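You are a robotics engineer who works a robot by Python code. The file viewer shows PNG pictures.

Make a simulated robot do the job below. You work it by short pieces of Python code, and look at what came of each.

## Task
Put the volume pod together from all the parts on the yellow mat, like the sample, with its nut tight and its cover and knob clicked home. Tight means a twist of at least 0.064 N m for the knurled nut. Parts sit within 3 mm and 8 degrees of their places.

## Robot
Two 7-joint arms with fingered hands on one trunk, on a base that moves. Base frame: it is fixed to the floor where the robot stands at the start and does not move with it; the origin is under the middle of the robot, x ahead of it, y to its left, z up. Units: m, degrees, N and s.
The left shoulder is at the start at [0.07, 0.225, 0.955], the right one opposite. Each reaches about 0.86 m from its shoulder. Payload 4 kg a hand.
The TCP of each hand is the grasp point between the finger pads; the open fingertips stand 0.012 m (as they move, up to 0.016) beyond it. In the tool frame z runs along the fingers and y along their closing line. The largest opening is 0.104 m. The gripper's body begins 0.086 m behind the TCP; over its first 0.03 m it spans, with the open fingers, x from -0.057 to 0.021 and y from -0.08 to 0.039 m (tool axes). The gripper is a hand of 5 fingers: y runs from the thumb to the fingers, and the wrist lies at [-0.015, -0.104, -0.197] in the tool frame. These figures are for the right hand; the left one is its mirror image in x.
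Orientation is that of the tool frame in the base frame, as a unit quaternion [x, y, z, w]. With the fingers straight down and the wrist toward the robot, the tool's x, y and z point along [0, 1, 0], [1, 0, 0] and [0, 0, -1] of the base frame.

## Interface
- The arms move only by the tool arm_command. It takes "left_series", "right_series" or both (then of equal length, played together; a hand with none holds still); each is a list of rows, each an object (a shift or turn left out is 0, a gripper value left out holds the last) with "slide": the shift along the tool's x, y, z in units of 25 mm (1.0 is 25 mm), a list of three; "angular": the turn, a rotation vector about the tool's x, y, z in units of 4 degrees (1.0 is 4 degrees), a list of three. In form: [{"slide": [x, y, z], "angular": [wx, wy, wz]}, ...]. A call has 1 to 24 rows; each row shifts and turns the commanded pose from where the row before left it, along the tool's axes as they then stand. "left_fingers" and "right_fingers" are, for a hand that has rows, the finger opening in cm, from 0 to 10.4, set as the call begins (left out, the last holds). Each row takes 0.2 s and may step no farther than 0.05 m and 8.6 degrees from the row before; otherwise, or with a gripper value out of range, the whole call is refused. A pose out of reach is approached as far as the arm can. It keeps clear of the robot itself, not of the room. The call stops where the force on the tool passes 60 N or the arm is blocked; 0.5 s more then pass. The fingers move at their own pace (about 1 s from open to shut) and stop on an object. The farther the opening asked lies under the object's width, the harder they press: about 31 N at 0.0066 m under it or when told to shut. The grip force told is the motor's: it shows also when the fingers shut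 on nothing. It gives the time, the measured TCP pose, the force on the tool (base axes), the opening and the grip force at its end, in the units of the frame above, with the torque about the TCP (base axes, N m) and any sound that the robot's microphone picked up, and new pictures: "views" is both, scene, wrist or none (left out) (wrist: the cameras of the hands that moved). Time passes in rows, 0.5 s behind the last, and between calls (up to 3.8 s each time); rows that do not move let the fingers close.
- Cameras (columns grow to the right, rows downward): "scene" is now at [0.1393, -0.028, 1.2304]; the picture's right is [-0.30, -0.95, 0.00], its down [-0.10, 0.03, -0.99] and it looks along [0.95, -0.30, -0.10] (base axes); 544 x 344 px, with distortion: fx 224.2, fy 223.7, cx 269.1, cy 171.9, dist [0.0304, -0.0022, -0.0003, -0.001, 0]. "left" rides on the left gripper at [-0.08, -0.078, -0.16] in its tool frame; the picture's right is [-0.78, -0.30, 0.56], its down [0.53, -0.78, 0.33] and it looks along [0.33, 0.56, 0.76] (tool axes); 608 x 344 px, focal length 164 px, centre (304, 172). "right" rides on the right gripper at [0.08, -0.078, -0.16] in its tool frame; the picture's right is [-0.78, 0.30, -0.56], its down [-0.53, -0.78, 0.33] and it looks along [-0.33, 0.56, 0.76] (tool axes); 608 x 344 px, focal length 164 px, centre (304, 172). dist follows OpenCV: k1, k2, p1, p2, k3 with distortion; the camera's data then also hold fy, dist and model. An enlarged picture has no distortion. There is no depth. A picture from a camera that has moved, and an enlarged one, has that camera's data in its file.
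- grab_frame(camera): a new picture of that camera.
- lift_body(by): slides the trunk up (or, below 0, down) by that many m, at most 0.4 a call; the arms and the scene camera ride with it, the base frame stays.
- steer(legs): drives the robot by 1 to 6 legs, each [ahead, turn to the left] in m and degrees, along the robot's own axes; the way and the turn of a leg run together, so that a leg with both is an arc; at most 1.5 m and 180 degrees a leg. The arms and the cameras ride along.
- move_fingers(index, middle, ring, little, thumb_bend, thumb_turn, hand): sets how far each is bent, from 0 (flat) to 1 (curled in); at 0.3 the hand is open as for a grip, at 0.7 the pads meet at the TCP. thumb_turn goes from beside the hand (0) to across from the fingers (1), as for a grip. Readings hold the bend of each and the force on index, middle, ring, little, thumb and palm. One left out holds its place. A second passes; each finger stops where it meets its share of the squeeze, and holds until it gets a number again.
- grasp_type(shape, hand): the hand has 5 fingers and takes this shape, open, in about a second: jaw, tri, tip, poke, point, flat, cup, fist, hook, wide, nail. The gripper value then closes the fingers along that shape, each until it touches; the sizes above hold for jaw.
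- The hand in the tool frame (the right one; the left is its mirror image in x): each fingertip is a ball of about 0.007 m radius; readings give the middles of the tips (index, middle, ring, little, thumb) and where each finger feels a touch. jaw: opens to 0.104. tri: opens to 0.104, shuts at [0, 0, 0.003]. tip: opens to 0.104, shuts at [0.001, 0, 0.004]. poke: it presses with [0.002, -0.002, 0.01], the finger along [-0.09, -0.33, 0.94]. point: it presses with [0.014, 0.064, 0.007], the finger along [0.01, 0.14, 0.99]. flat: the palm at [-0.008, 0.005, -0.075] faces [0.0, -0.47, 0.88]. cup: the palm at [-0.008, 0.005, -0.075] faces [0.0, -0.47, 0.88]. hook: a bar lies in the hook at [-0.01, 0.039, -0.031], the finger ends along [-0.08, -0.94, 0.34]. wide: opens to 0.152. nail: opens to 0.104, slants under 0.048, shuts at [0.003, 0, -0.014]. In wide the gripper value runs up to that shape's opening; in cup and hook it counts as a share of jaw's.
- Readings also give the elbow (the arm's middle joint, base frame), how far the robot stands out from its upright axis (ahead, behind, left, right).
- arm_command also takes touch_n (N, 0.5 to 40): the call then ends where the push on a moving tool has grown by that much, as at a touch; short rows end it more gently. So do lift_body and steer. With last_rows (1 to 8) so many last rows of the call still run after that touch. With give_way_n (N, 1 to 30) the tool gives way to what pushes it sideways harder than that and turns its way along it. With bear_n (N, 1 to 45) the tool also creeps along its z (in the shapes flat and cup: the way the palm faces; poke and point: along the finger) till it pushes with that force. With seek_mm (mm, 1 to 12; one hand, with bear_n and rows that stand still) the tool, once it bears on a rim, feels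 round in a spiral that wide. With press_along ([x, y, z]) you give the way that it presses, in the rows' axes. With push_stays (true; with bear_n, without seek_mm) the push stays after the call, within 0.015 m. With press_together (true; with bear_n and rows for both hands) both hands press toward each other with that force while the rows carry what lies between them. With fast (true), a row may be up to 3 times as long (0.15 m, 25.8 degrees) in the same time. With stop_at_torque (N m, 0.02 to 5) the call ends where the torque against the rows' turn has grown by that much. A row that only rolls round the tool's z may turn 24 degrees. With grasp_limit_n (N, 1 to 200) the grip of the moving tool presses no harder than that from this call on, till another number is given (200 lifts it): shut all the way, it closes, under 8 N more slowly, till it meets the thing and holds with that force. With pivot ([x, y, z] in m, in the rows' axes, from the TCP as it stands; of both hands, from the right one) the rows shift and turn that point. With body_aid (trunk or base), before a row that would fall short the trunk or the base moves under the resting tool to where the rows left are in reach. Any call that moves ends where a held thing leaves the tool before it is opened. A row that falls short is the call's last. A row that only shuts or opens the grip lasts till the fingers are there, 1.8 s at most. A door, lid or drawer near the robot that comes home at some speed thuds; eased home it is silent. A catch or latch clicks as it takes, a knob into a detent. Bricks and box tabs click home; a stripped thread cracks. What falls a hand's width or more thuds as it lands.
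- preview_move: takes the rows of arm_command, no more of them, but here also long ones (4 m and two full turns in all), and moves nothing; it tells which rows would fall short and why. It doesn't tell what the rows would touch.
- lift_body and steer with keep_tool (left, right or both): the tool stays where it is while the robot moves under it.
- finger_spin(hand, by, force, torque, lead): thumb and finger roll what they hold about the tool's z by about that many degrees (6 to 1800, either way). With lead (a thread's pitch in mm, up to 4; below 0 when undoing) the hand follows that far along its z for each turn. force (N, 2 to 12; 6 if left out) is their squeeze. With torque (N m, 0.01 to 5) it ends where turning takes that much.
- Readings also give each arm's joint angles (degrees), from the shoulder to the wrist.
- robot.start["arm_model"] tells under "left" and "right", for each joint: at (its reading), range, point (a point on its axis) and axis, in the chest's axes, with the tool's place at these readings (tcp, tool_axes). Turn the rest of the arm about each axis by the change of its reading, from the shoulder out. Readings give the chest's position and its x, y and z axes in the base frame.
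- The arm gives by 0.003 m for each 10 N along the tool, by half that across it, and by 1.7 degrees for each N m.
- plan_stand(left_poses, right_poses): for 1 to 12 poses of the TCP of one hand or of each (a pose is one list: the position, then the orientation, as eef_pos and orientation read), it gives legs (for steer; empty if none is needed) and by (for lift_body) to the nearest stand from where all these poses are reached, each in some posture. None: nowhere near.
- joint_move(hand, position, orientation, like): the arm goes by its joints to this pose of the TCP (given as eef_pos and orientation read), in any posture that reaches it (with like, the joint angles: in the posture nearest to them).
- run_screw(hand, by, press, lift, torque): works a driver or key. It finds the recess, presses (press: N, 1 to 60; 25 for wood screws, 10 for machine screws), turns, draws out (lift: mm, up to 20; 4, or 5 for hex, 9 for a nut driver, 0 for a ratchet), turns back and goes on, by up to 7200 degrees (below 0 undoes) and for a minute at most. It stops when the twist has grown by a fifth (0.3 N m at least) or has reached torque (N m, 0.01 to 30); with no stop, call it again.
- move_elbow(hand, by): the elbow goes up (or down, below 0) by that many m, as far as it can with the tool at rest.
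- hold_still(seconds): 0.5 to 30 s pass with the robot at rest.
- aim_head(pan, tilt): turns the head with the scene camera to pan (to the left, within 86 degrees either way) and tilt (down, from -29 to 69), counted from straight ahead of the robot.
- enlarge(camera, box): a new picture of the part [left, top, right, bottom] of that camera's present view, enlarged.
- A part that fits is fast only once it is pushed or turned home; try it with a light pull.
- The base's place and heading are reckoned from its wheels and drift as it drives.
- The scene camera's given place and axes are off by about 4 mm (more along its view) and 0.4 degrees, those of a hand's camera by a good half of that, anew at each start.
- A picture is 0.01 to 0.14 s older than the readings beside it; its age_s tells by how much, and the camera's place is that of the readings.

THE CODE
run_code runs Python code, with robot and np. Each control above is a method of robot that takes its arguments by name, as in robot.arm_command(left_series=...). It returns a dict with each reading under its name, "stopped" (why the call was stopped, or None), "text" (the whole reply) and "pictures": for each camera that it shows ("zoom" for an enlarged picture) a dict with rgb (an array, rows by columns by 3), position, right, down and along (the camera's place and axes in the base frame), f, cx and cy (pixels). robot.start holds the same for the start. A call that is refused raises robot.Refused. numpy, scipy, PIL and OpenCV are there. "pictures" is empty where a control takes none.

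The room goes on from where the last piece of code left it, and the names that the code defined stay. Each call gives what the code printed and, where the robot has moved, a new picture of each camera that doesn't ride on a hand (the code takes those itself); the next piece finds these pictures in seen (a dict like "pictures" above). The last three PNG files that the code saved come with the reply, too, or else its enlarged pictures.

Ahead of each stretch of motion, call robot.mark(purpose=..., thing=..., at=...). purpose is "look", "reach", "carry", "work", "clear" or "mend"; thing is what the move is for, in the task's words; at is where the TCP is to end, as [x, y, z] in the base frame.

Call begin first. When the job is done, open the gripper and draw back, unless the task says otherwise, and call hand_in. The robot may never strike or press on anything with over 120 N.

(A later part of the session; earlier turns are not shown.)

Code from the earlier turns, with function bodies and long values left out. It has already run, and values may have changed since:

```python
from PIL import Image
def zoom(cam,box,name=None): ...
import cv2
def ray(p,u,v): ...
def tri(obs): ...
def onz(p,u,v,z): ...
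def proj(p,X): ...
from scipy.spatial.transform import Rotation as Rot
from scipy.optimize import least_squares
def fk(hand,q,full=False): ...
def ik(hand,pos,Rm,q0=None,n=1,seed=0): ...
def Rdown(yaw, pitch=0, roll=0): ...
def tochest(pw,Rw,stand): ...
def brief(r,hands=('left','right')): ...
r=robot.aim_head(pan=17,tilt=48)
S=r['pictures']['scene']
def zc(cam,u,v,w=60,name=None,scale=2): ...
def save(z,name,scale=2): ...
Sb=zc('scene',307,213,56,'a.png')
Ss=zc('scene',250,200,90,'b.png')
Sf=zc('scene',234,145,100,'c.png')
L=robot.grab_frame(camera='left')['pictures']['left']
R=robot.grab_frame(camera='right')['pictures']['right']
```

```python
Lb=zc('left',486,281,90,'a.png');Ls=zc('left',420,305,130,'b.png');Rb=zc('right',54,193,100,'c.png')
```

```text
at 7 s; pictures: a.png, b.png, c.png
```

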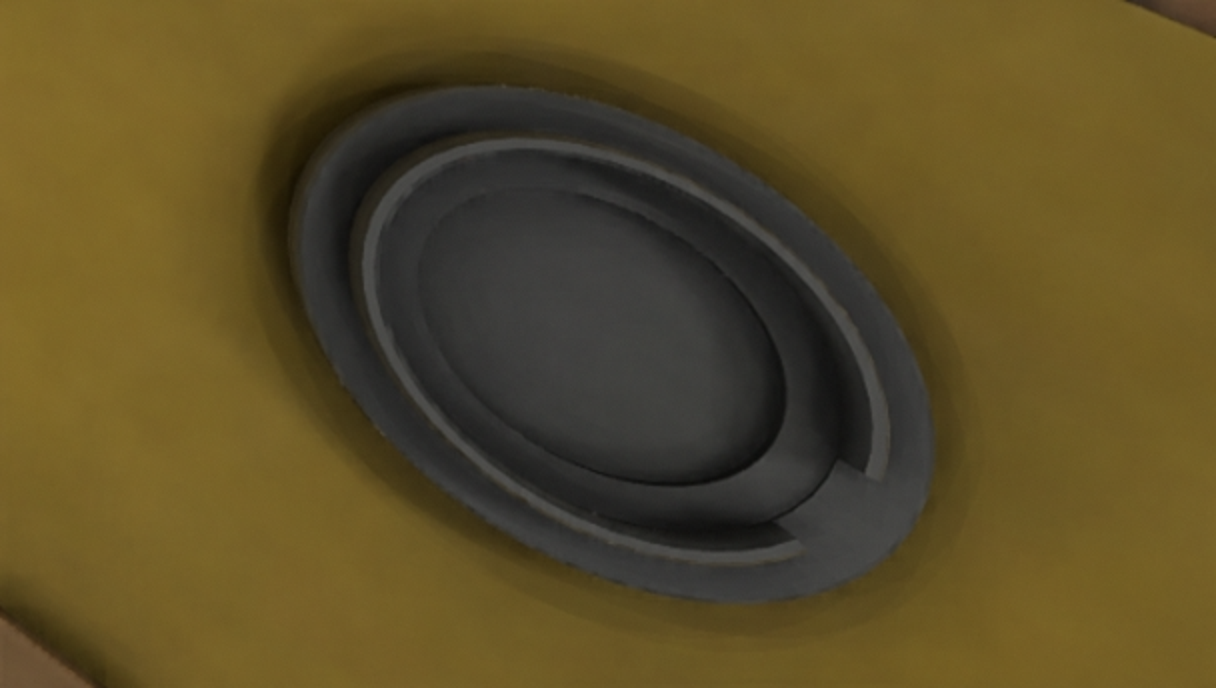

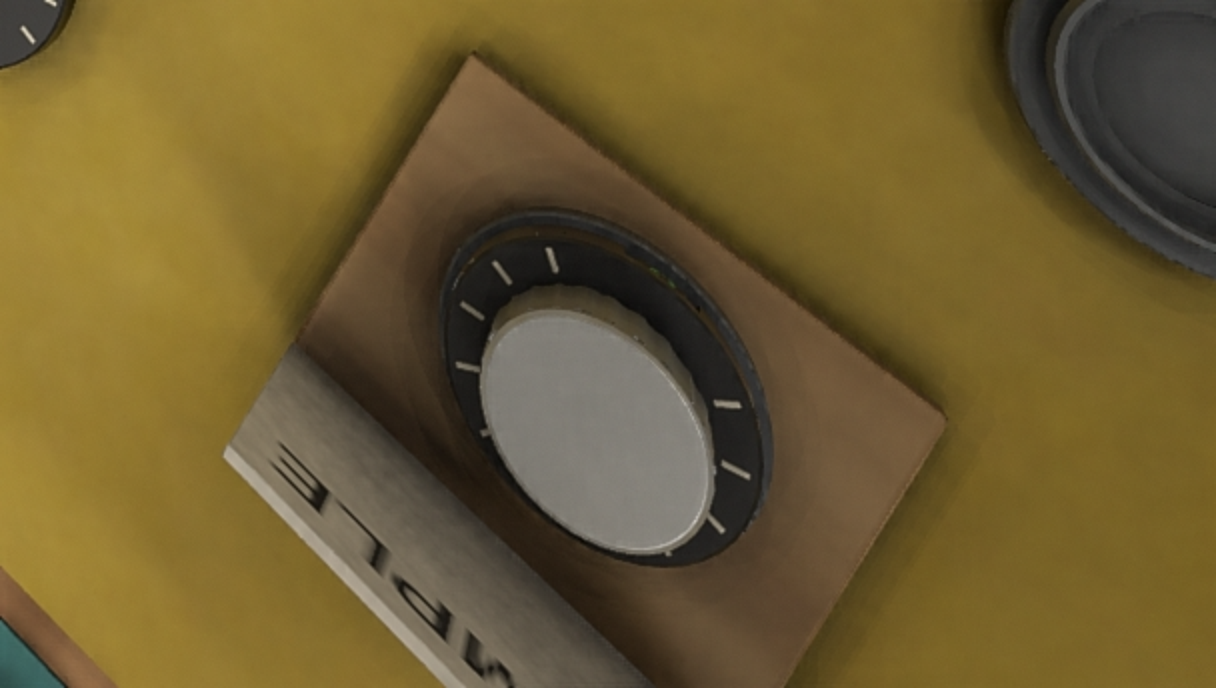

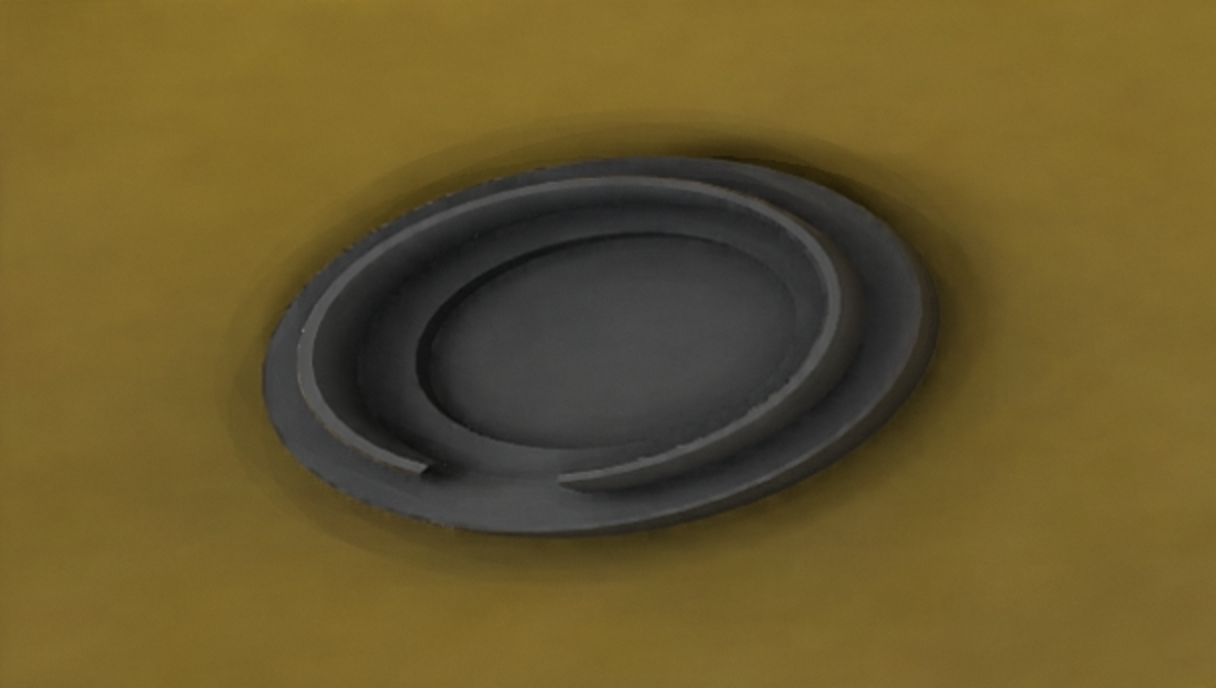

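```python
Sp=zc('scene',208,124,30,'a.png');Lc=zc('left',352,263,60,'b.png');Sk=zc('scene',264,126,30,'c.png')
```

```text
at 7 s; pictures: a.png, b.png, c.png
```

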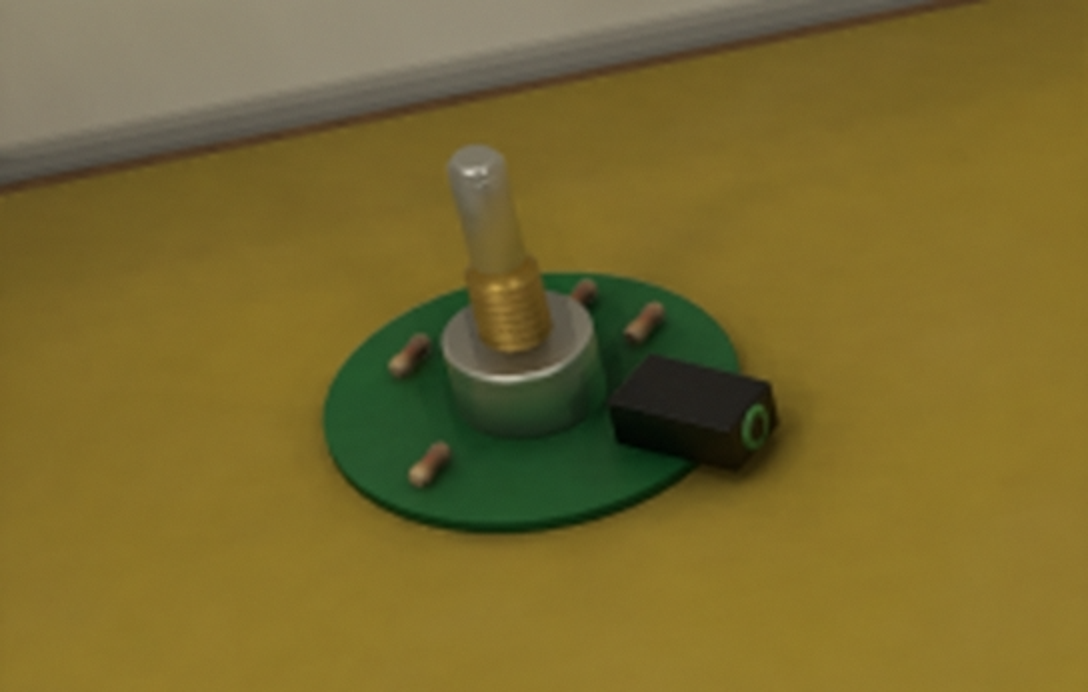

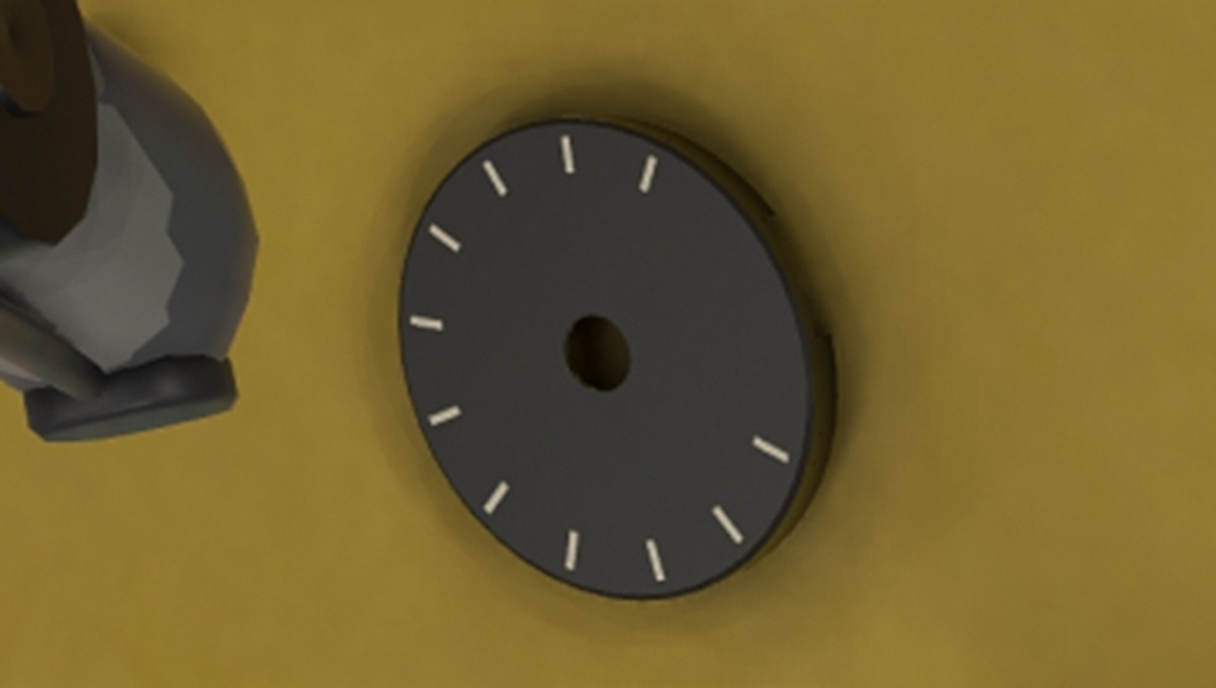

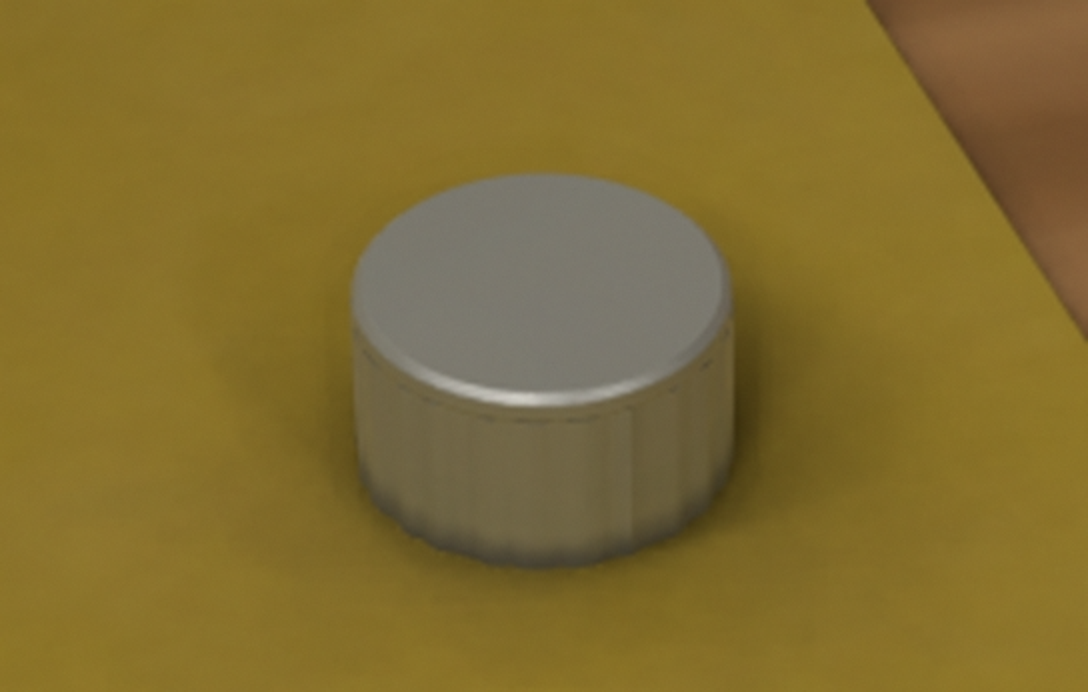

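```python
S2=zc('scene',305,205,150,'a.png');L2=zc('left',470,270,240,'b.png');R2=zc('right',90,200,180,'c.png')
```

```text
at 7 s; pictures: a.png, b.png, c.png
```

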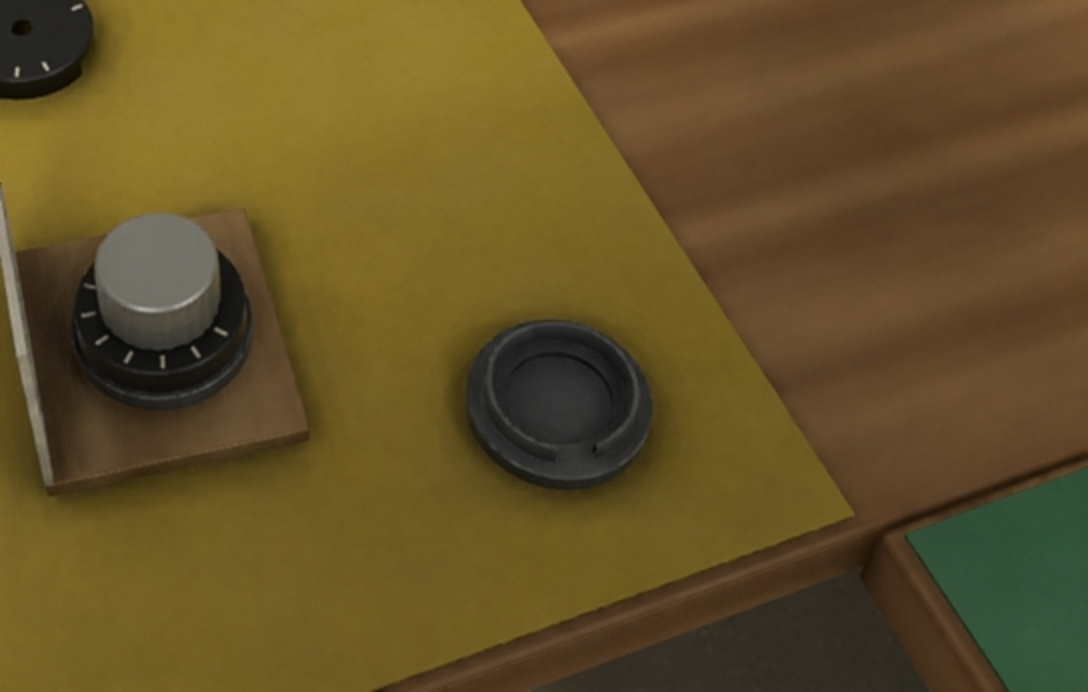

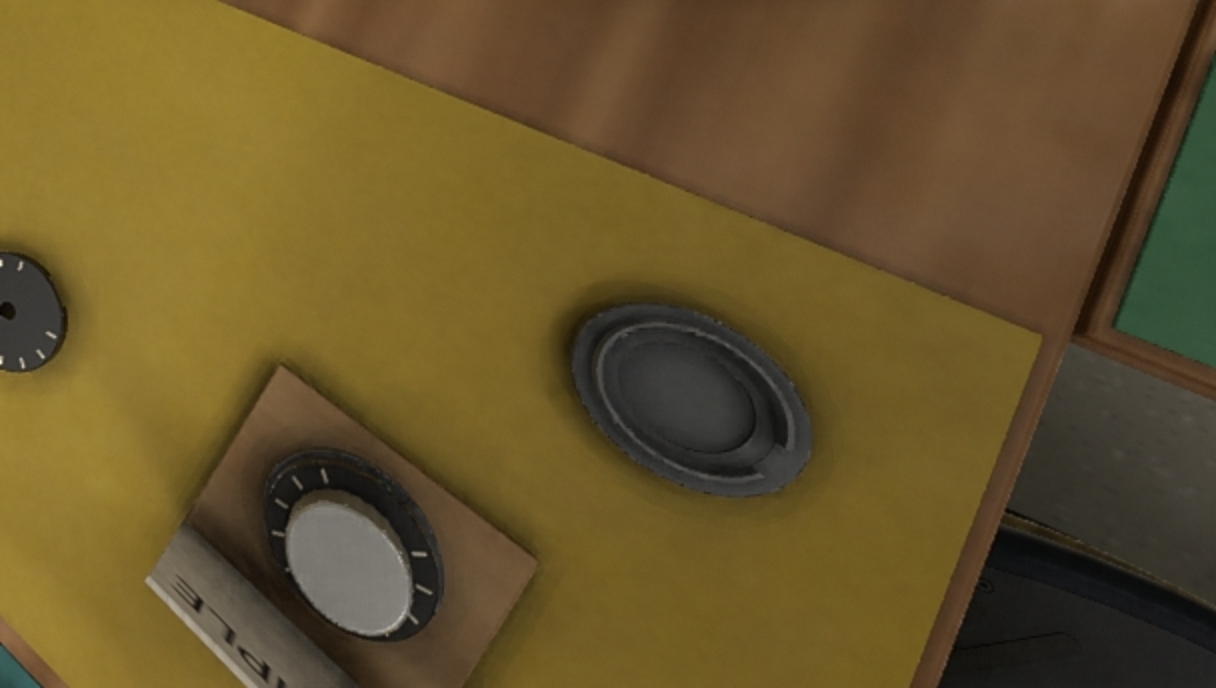

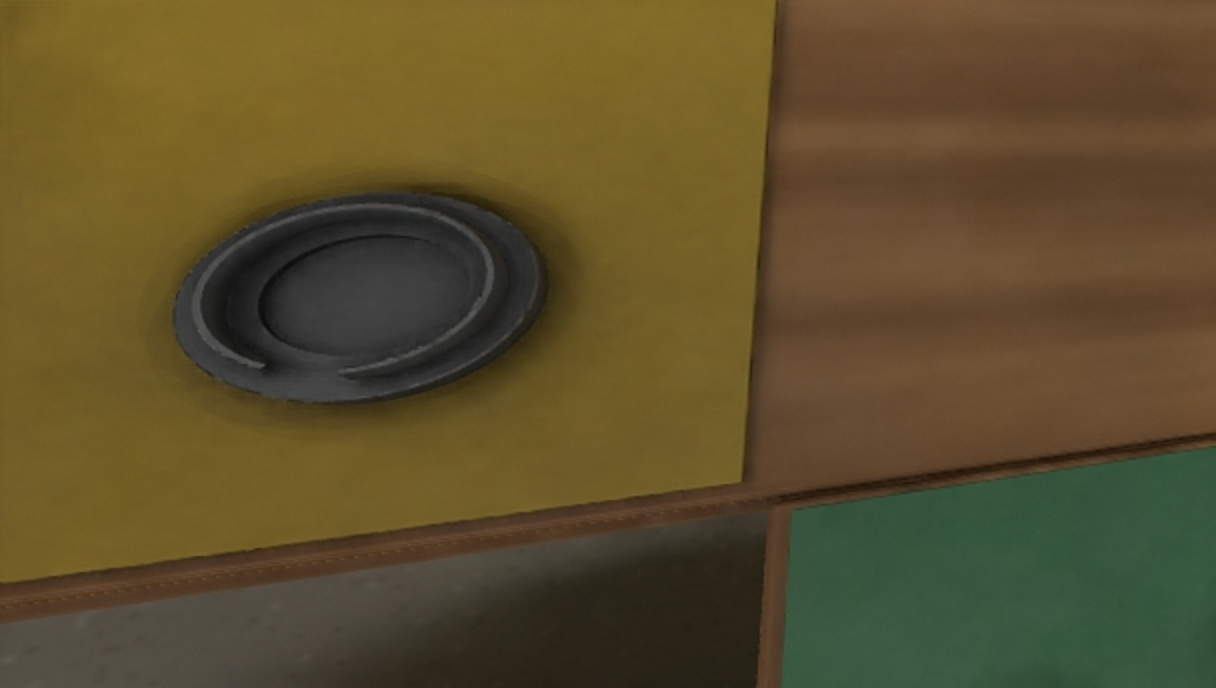

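```python
S3=zc('scene',264,116,60,'a.png');L3=zc('left',328,187,80,'b.png');R3=zc('right',95,47,100,'c.png')
```

```text
at 7 s; pictures: a.png, b.png, c.png
```

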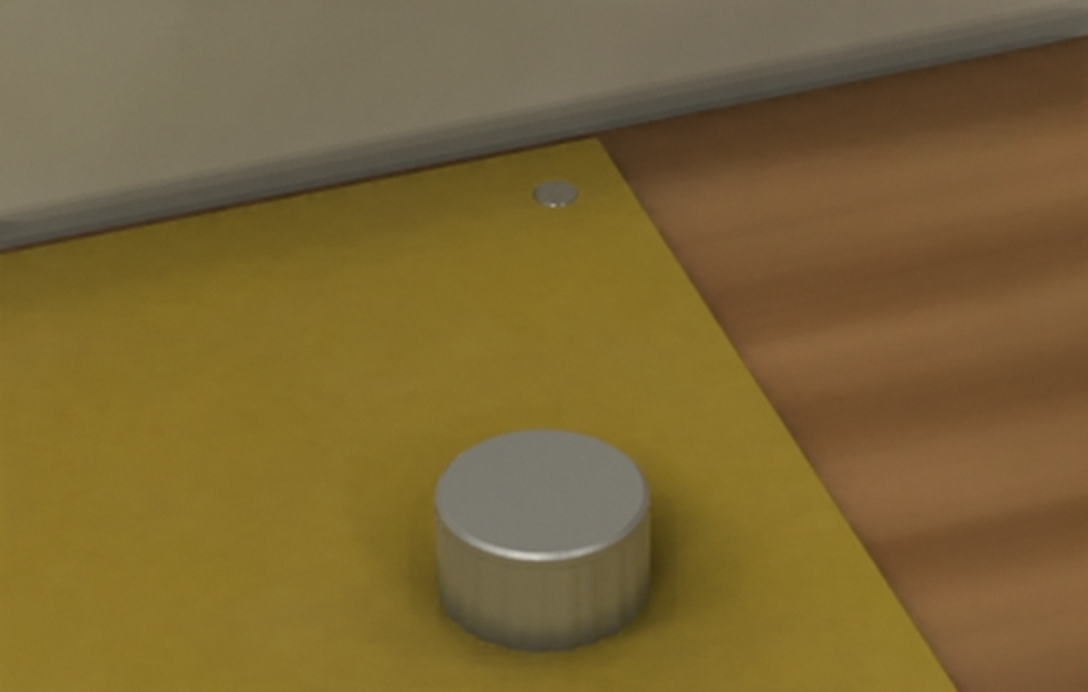

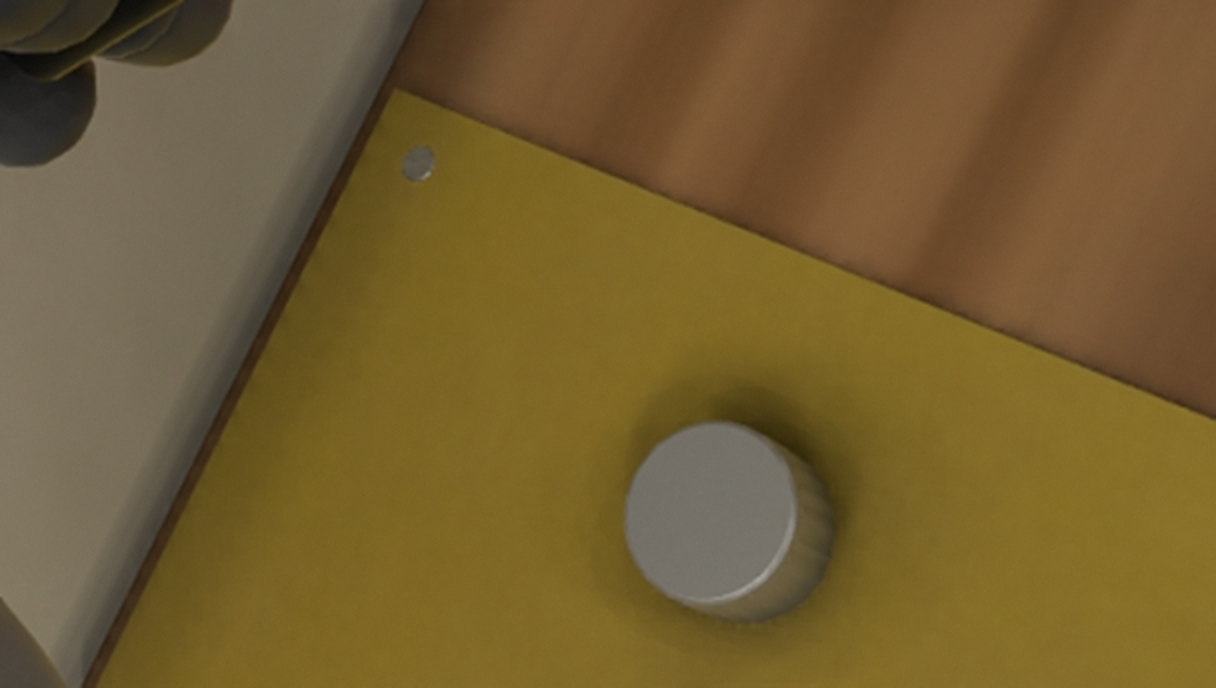

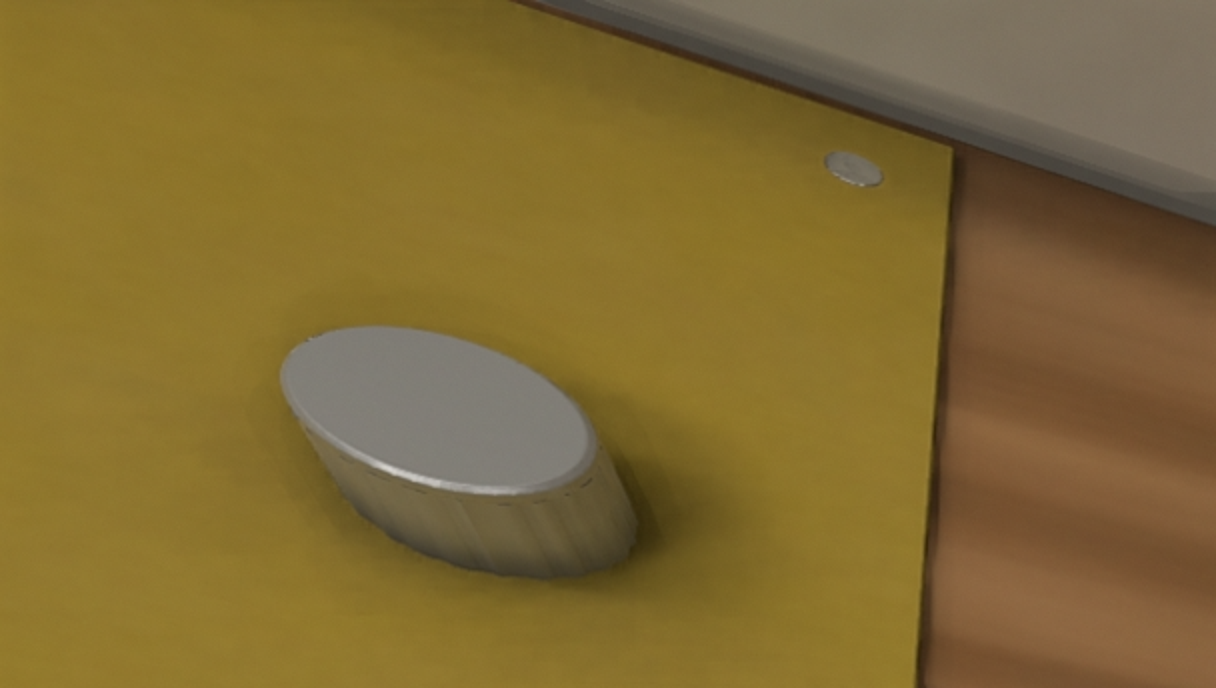

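```python
def tag(view,cam,*ps):
    for p in ps: p['view']=view;p['cam']=cam
tag('S1','scene',S,Sb,Ss,Sf,Sp,Sk,S2,S3);tag('L1','left',L,Lb,Ls,Lc,L2,L3);tag('R1','right',R,Rb,R2,R3)
from scipy import ndimage as ndi
def blobs(p,box,thr=120,minA=8):
    g=p['rgb'].astype(float).min(2);u0,v0,u1,v1=box
    m=np.zeros(g.shape,bool);m[v0:v1,u0:u1]=g[v0:v1,u0:u1]>thr
    lab,n=ndi.label(m);out=[]
    for i in range(1,n+1):
        mm=lab==i
        if mm.sum()<minA: continue
        mm=ndi.binary_dilation(mm,iterations=2);w=np.clip(g-np.median(g[ndi.binary_dilation(mm,iterations=2)&~mm])-5,0,None)*mm
        v,u=ndi.center_of_mass(w);out.append((u+.5,v+.5))
    return np.array(out)
MOUNT={c:np.zeros(6) for c in ('scene','left','right')};VIEW={}
def corr(p,mount=None,view=None):
    m=(mount or MOUNT)[p['cam']];w=(view if view is not None else VIEW).get(p.get('view'),np.zeros(6))
    A=np.array([p['right'],p['down'],p['along']],float).T
    u,_,vt=np.linalg.svd(A);A=u@vt
    d=m+w
    A2=A@Rot.from_rotvec(d[3:]).as_matrix()
    q=dict(p);q['position']=np.array(p['position'])+A@d[:3];q['right'],q['down'],q['along']=A2.T
    return q
def order_ticks(p,b,z):
    X=np.array([onz(p,u,v,z) for u,v in b]);A=np.c_[2*X[:,:2],np.ones(len(X))];s=np.linalg.lstsq(A,(X[:,:2]**2).sum(1),rcond=None)[0]
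    c=s[:2];rad=np.sqrt(s[2]+c@c);a=np.degrees(np.arctan2(X[:,1]-c[1],X[:,0]-c[0]))%360
    i=np.argsort(a);gap=np.diff(np.r_[a[i],a[i][0]+360]);k=np.argmax(gap);i=np.roll(i,-k-1)
    return b[i],c,rad,a[i]
tS,c,rad,a=order_ticks(Sf,blobs(Sf,(205,220,325,305),110,5),0.82);print(c,rad,a)
tL,c,rad,a=order_ticks(Lc,blobs(Lc,(195,55,425,305),120),0.82);print(c,rad,a)
OBS={}
def ob(name,p,U,V,s=2): OBS.setdefault(name,[]).append((p,U/s,V/s))
for i in (0,3,5,7,10): ob(f'ct{i}',Sf,*tS[i],1);ob(f'ct{i}',Lc,*tL[i],1)
ob('matFR',S2,854,516);ob('matFR',L2,1042,335);ob('matFR',R2,742,481)
ob('green',S2,905,534);ob('green',L2,1114,327);ob('green',R2,791,511)
ob('matBR',S3,597,138);ob('matBR',L3,395,88);ob('matBR',R3,952,148)
ob('stud',S3,555,193);ob('stud',L3,418.5,163);ob('stud',R3,853.5,168)
ob('plate1',Ss,707,178);ob('plate1',Ls,474,55)
ob('plate2',Ss,815,545);ob('plate2',Ls,945,420)
ob('card1',Ss,264,15);ob('card1',Ls,223,455)
ob('n1',Sb,538,458);ob('n1',Lb,797,540);ob('n1',Rb,429,464)
ob('n2',Sb,637,450);ob('n2',Lb,866,473);ob('n2',Rb,559,476)
ob('st0',Ss,669,382);ob('st0',Ls,728,405);ob('st1',Ss,627,415);ob('st1',Ls,736,470)
PTS={}
def BA(verbose=True,extra=None):
    names=[k for k in OBS if len(OBS[k])>=2];views=sorted({o[0]['view'] for k in names for o in OBS[k]})
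    cams=['scene','left','right']
    x0=np.r_[np.concatenate([MOUNT[c] for c in cams]),np.concatenate([VIEW.get(v,np.zeros(6)) for v in views]),np.concatenate([tri([(corr(p),u,v) for p,u,v in OBS[k]])[0] for k in names])]
    def un(x):
        m={c:x[6*i:6*i+6] for i,c in enumerate(cams)};w={v:x[18+6*i:24+6*i] for i,v in enumerate(views)}
        o=18+6*len(views);return m,w,{k:x[o+3*i:o+3*i+3] for i,k in enumerate(names)}
    def f(x,det=False):
        m,w,P=un(x);r=[];cache={};D=[]
        for k in names:
            for p,u,v in OBS[k]:
                if id(p) not in cache: cache[id(p)]=corr(p,m,w)
                q=cache[id(p)];e=(proj(q,P[k])-(u,v));sig=np.hypot(0.6,q['f']*0.0003)
                r+=list(e/sig);D.append((k,p['view'],e/q['f']*np.linalg.norm(P[k]-q['position'])*1000))
        if det: return D
        for c in cams:
            st,sr=(0.003,0.3) if c=='scene' else (0.0015,0.18)
            r+=list(m[c][:3]/st)+list(m[c][3:]/np.radians(sr))
        for v in views: r+=list(w[v][:3]/0.0003)+list(w[v][3:]/np.radians(0.05))
        r.append((P['matFR'][2]-P['matBR'][2])/0.0003);r.append((P['plate1'][2]-P['plate2'][2])/0.0003)
        for i in (3,5,7,10): r.append((P[f'ct{i}'][2]-P['ct0'][2])/0.0003)
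        if extra: r+=list(extra(P))
        return np.array(r)
    s=least_squares(f,x0,x_scale=0.001,loss='soft_l1',f_scale=2)
    m,w,P=un(s.x);MOUNT.update(m);VIEW.update(w);PTS.update(P)
    if verbose:
        print('cost',s.cost)
        for c in cams: print(c,m[c][:3]*1000,np.degrees(m[c][3:]))
        for v in views: print(v,np.round(w[v][:3]*1000,2),np.round(np.degrees(w[v][3:]),2))
        D=f(s.x,True)
        for k in names: print(k,P[k],[(v,round(float(np.linalg.norm(e)),2)) for kk,v,e in D if kk==k])
BA()
```

```text
[1.1928 0.0447] 0.024103454309686797 [302.0197 329.0087 355.9414  22.7986  49.6528  76.6038 103.6346 130.8314
 157.8742 184.8667 211.7392]
[1.1909 0.0355] 0.02386330305446213 [301.2611 328.1838 355.1098  22.0595  49.0653  76.0979 103.1284 130.1128
 157.1016 184.1092 211.1405]
cost 8.901309739467226
scene [ 1.5952  1.3212 -1.1253] [-0.3247  0.5243  0.3355]
left [ 0.0941 -0.0423  0.3802] [ 0.0672 -0.0984 -0.0594]
right [-0.1496 -0.4237 -0.3693] [-0.0512 -0.1063 -0.1214]
L1 [ 0.   -0.    0.02] [ 0.01 -0.01 -0.  ]
R1 [-0.01 -0.02 -0.01] [-0.   -0.01 -0.01]
S1 [ 0.02  0.01 -0.01] [-0.01  0.01  0.01]
ct0 [1.2055 0.0169 0.8138] [('S1', 0.06), ('L1', 0.02)]
ct3 [1.2154 0.0467 0.8138] [('S1', 0.05), ('L1', 0.02)]
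ct5 [1.1987 0.061  0.8138] [('S1', 0.02), ('L1', 0.01)]
ct7 [1.1774 0.056  0.8138] [('S1', 0.04), ('L1', 0.02)]
ct10 [1.1723 0.0251 0.8138] [('S1', 0.08), ('L1', 0.03)]
matFR [ 0.9986 -0.2601  0.8016] [('S1', 0.29), ('L1', 0.55), ('R1', 0.26)]
green [ 0.9922 -0.2748  0.8023] [('S1', 0.06), ('L1', 0.86), ('R1', 0.63)]
matBR [ 1.5185 -0.0459  0.8016] [('S1', 0.05), ('L1', 0.04), ('R1', 0.07)]
stud [ 1.4962 -0.0382  0.8021] [('S1', 0.13), ('L1', 0.15), ('R1', 0.14)]
plate1 [ 1.1085 -0.0568  0.8093] [('S1', 0.22), ('L1', 0.27)]
plate2 [ 1.0178 -0.083   0.8093] [('S1', 0.31), ('L1', 0.39)]
card1 [1.0845 0.027  0.887 ] [('S1', 0.02), ('L1', 0.03)]
n1 [ 1.0098 -0.1634  0.8184] [('S1', 0.04), ('L1', 0.38), ('R1', 0.43)]
n2 [ 1.0113 -0.1755  0.8183] [('S1', 0.15), ('L1', 0.16), ('R1', 0.33)]
st0 [ 1.0404 -0.0533  0.831 ] [('S1', 0.05), ('L1', 0.06)]
st1 [ 1.0322 -0.0457  0.8312] [('S1', 0.06), ('L1', 0.08)]
at 7 s; pictures: none, as the robot has not moved
```

```python
ZM=0.8016
def circ(c,z,r,a0=0,a1=360,n=72):
    a=np.radians(np.linspace(a0,a1,n));return np.c_[c[0]+r*np.cos(a),c[1]+r*np.sin(a),np.full(n,z)]
def overlay(p,curves,name,scale=2,gain=1.0,crop=None,dots=True):
    q=corr(p);im=np.clip(p['rgb'].astype(float)*gain,0,255).astype(np.uint8)
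    im=cv2.resize(im,None,fx=scale,fy=scale,interpolation=cv2.INTER_CUBIC)
    cols=[(255,0,0),(0,255,0),(0,200,255),(255,0,255),(255,255,0),(255,255,255),(255,128,0)]
    for i,c in enumerate(curves):
        uv=proj(q,np.atleast_2d(c))*scale-0.5
        for u,v in uv:
            if abs(u)<5000 and abs(v)<5000: cv2.circle(im,(int(round(u*16)),int(round(v*16))),20,cols[i%7],-1,cv2.LINE_AA,4)
    if crop: im=im[crop[1]:crop[3],crop[0]:crop[2]]
    if name: Image.fromarray(im).save(name)
    return im
def fitpts(obs,c,z,r,fixz=False,fixr=False):
    # obs: list of (p,U,V) on 2x pictures lying on one level circle
    rs=[ray(corr(p),U/2,V/2) for p,U,V in obs]
    def f(x):
        zz=z if fixz else x[2];rr=r if fixr else x[3]
        return [np.linalg.norm((o+d*(zz-o[2])/d[2])[:2]-x[:2])-rr for o,d in rs]+[1e-4*(x[2]-z),1e-4*(x[3]-r)]
    s=least_squares(f,[c[0],c[1],z,r],x_scale=1e-3);return s.x,np.round(s.fun[:-2]*1000,2)
rim_in=[(Sb,360,280),(Sb,400,385),(Sb,480,440),(Sb,700,410),(Sb,745,320),(Sb,720,235),(Sb,530,137),(Lb,375,280),(Lb,520,150),(Lb,700,200),(Lb,873,430),(Lb,700,549),(Lb,500,462),(Rb,313,365),(Rb,600,186),(Rb,827,300),(Rb,700,438)]
print('rim_in',*fitpts(rim_in,(1.035,-0.165),0.8184,0.024))
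print('well',*fitpts([(Sb,400,310),(Sb,530,205),(Sb,687,340),(Sb,555,451),(Lb,420,275),(Lb,530,188),(Lb,787,405),(Lb,670,484),(Rb,416,365),(Rb,650,233),(Rb,560,449)],(1.035,-0.165),0.81,0.018))
print('flange',*fitpts([(Sb,293,310),(Sb,510,118),(Sb,791,350),(Sb,570,546),(Lb,300,240),(Lb,934,440),(Lb,740,603),(Lb,450,510),(Rb,263,375),(Rb,660,156),(Rb,922,300),(Rb,560,531)],(1.035,-0.165),0.81,0.03))
print('cover',*fitpts([(Lc,400,310),(Lc,570,120),(Lc,810,400),(Lc,645,600),(Sf,425,531),(Sf,540,452),(Sf,638,520),(Sf,525,604)],(1.19,0.04),0.8138,0.028))
print('coverhole',*fitpts([(Lc,565,350),(Lc,595,315),(Lc,631,358),(Lc,603,392),(Sf,515,524),(Sf,548,523),(Sf,532,512),(Sf,531,536)],(1.19,0.04),0.8138,0.004))
print('knob',*fitpts([(Sk,352,298),(Sk,540,173),(Sk,733,290),(Sk,540,408),(L3,625,518),(L3,718,421),(L3,797,510),(L3,705,603),(R3,280,378),(R3,385,326),(R3,598,445),(R3,500,496)],(1.37,-0.04),0.825,0.02))
print('sknob',*fitpts([(Ss,460,275),(Ss,565,185),(Ss,664,262),(Ss,560,350),(Ls,480,390),(Ls,555,309),(Ls,715,470),(Ls,645,555)],(1.05,-0.03),0.855,0.02))
print('board',*fitpts([(Sp,324,405),(Sp,570,273),(Sp,738,355),(Sp,500,523),(Sp,380,492),(Sp,640,487),(Sp,400,313)],(1.37,0.15),ZM+0.0016,0.023,fixz=True))
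Sn=zc('scene',221,147.5,20);tag('S1','scene',Sn)
save(Sn,'a.png')
```

```text
rim_in [ 1.0331 -0.1666  0.8183  0.0234] [ 0.08  0.33 -0.08 -0.23  0.44  0.28 -0.45  0.35 -0.04 -0.19  0.02  0.01
 -0.66  0.23  0.13 -0.02 -0.21]
well [ 1.0331 -0.1666  0.8106  0.0178] [ 0.   -0.05  0.11 -0.03  0.06 -0.04 -0.04 -0.15  0.15 -0.05  0.04]
flange [ 1.0331 -0.1662  0.8107  0.0309] [-0.18  0.04  0.21 -0.2  -0.56 -0.08 -0.31  1.37 -0.37 -0.11  0.2  -0.01]
cover [1.1931 0.0376 0.813  0.0283] [-0.01  0.05 -0.27  0.22 -0.13 -0.03  0.13  0.03]
coverhole [1.193  0.0374 0.8138 0.0045] [ 0.07  0.06  0.03  0.08 -0.12 -0.09 -0.01 -0.01]
knob [ 1.3627 -0.0434  0.8231  0.02  ] [ 0.1   0.36 -0.07  0.29 -0.23 -0.21 -0.14 -0.45  0.15  0.03 -0.02  0.18]
sknob [ 1.0521 -0.0321  0.8527  0.0199] [-0.11 -0.11  0.01 -0.08  0.21 -0.04  0.09  0.03]
board [1.3729 0.1541 0.8032 0.0221] [ 0.11 -0.31  0.22  0.45 -0.42 -0.28  0.24]
at 7 s; pictures: a.png
```

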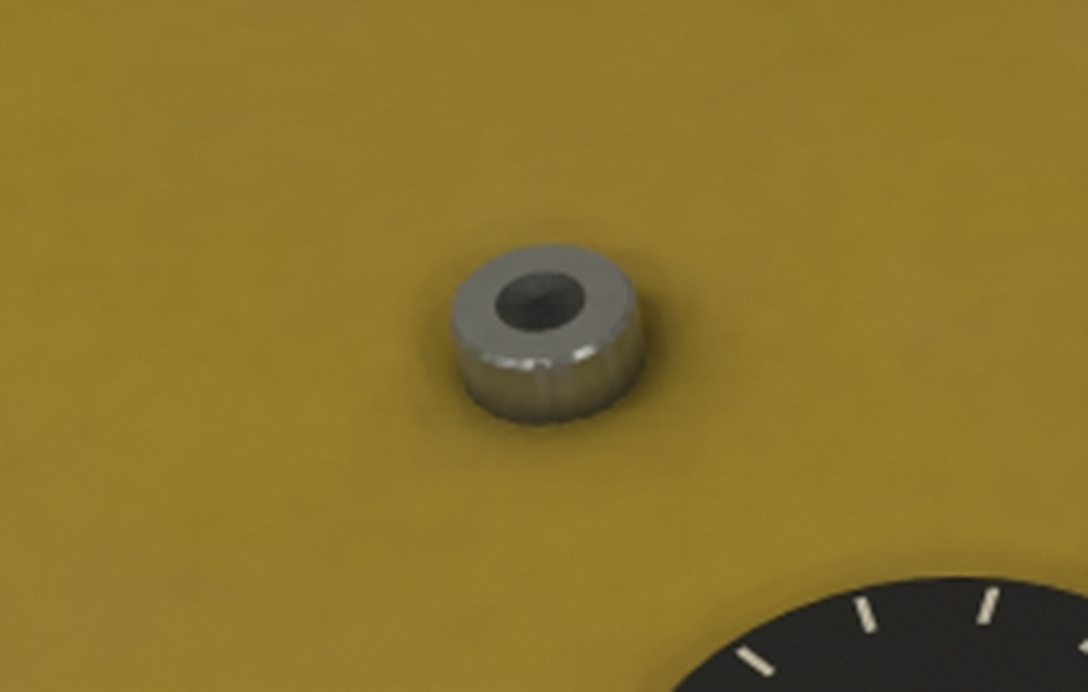

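```python
def zat(p,U,V,c):
    o,d=ray(corr(p),U/2,V/2);t=((np.array(c[:2])-o[:2])@d[:2])/(d[:2]@d[:2]);X=o+d*t
    return round(X[2]-ZM,4),round(float(d[0]*(X[1]-c[1])-d[1]*(X[0]-c[0]))/np.hypot(d[0],d[1]),4)
def oz(p,U,V,z): return onz(corr(p),U/2,V/2,z)
cb=(1.3729,0.1541)
for n,(U,V) in dict(shafttop=(477,162),shL=(449,175),shR=(506,170),bushtop=(502,268),bushL=(468,272),bushR=(538,262),bodytop=(518,333),bodyL=(442,343),bodyR=(594,325)).items(): print(n,zat(Sp,U,V,cb))
for zj in (0.0076,0.0086,0.0096):
    J=np.array([oz(Sp,U,V,ZM+zj) for U,V in ((610,403),(652,354),(770,381),(733,433))]);print(zj,J[:,:2]-cb, np.linalg.norm(J[0]-J[1]),np.degrees(np.arctan2(*(J[2]+J[3]-J[0]-J[1])[1::-1])))
print('jack bottom',oz(Sp,617,443,ZM+0.0016)[:2]-cb,oz(Sp,738,471,ZM+0.0016)[:2]-cb)
x,e=fitpts([(Sn,462,385),(Sn,490,413),(Sn,540,425),(Sn,600,411),(Sn,640,370)],(1.27,0.08),ZM,0.009,fixz=True);print('nutbot',x,e)
for h in (0.007,0.008,0.009):
    print(h,fitpts([(Sn,451,315),(Sn,550,243),(Sn,638,298),(Sn,535,368),(Sn,480,262),(Sn,615,262)],(1.27,0.08),ZM+h,0.009,fixz=True),fitpts([(Sn,495,305),(Sn,543,271),(Sn,586,298),(Sn,537,331)],(1.27,0.08),ZM+h,0.009,fixz=True))
cB=np.array([1.0331,-0.1666])
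for k in ('n1','n2'): d=PTS[k][:2]-cB;print(k,np.degrees(np.arctan2(d[1],d[0]))%360,np.linalg.norm(d))
cC=np.array([1.193,0.0375])
for i in (0,5,10): d=PTS[f'ct{i}'][:2]-cC;print(i,np.degrees(np.arctan2(d[1],d[0]))%360,np.linalg.norm(d))
for U,V in ((775,217),(832,336)):
    d=oz(Lc,U,V,ZM)[:2]-cC;print('cnotch',np.degrees(np.arctan2(d[1],d[0]))%360,np.linalg.norm(d))
print('wall',oz(Sp,0,190,ZM),oz(Sp,980,0,ZM),PTS['matBR'])
print('card',oz(Ss,345,420,0.887),oz(Ss,277,12,0.887),oz(Ss,378,640,0.8093),oz(Ss,325,250,0.8093))
overlay(Sb,[circ(cB,0.8183,0.0234),circ(cB,0.8183,0.025),circ(cB,0.8107,0.031),circ(cB,ZM,0.031),circ(cB,0.8106,0.0178),circ(cB,0.8106,0.0226)],'a.png',gain=1.8)
overlay(Lb,[circ(cB,0.8183,0.0234),circ(cB,0.8183,0.025),circ(cB,0.8107,0.031),circ(cB,ZM,0.031),circ(cB,0.8106,0.0178),circ(cB,0.8106,0.0226)],'b.png',gain=1.8);
```

```text
shafttop (np.float64(0.0314), np.float64(-0.0002))
shL (np.float64(0.0304), np.float64(0.0029))
shR (np.float64(0.0298), np.float64(-0.0029))
bushtop (np.float64(0.0179), np.float64(-0.0001))
bushL (np.float64(0.0182), np.float64(0.0034))
bushR (np.float64(0.0179), np.float64(-0.0039))
bodytop (np.float64(0.0095), np.float64(-0.0001))
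bodyL (np.float64(0.0101), np.float64(0.0079))
bodyR (np.float64(0.0088), np.float64(-0.0081))
0.0076 [[-0.0092 -0.0117]
 [-0.0004 -0.0144]
 [-0.0046 -0.028 ]
 [-0.0138 -0.0259]] 0.009156737461756246 -107.41014032862651
0.0086 [[-0.0105 -0.0122]
 [-0.0018 -0.0149]
 [-0.0059 -0.0285]
 [-0.0151 -0.0264]] 0.009137429816669103 -107.41014032862596
0.0096 [[-0.0118 -0.0127]
 [-0.0031 -0.0153]
 [-0.0072 -0.0289]
 [-0.0164 -0.0268]] 0.009118122171582206 -107.4101403286266
jack bottom [-0.0082 -0.0111] [-0.0125 -0.0251]
nutbot [1.2615 0.0864 0.8016 0.0089] [ 0.06 -0.1   0.03  0.05 -0.03]
0.007 (array([1.2622, 0.0863, 0.8086, 0.0091]), array([-0.24, -0.02,  0.16,  0.06,  0.3 , -0.25])) (array([1.2628, 0.0866, 0.8086, 0.0044]), array([ 0.01, -0.01,  0.01, -0.01]))
0.008 (array([1.2611, 0.0859, 0.8096, 0.0091]), array([-0.24, -0.02,  0.16,  0.06,  0.3 , -0.25])) (array([1.2617, 0.0862, 0.8096, 0.0044]), array([ 0.01, -0.01,  0.01, -0.01]))
0.009 (array([1.26  , 0.0856, 0.8106, 0.009 ]), array([-0.24, -0.02,  0.16,  0.06,  0.3 , -0.25])) (array([1.2606, 0.0859, 0.8106, 0.0044]), array([ 0.01, -0.01,  0.01, -0.01]))
n1 172.15045529681538 0.023531140167432654
n2 202.25436902110013 0.02352633885419255
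0 301.339658602659 0.024079446870519564
5 76.27275966303856 0.024211026283227778
10 211.04887459326676 0.024138620567635192
cnotch 271.4692321185444 0.028036245162035858
cnotch 240.3933203670633 0.02839179063327985
wall [1.4093 0.2227 0.8016] [1.4512 0.1197 0.8016] [ 1.5185 -0.0459  0.8016]
card [ 0.993  -0.0023  0.887 ] [1.0854 0.0246 0.887 ] [0.9932 0.0004 0.8093] [1.0854 0.0247 0.8093]
at 7 s; pictures: a.png, b.png
```

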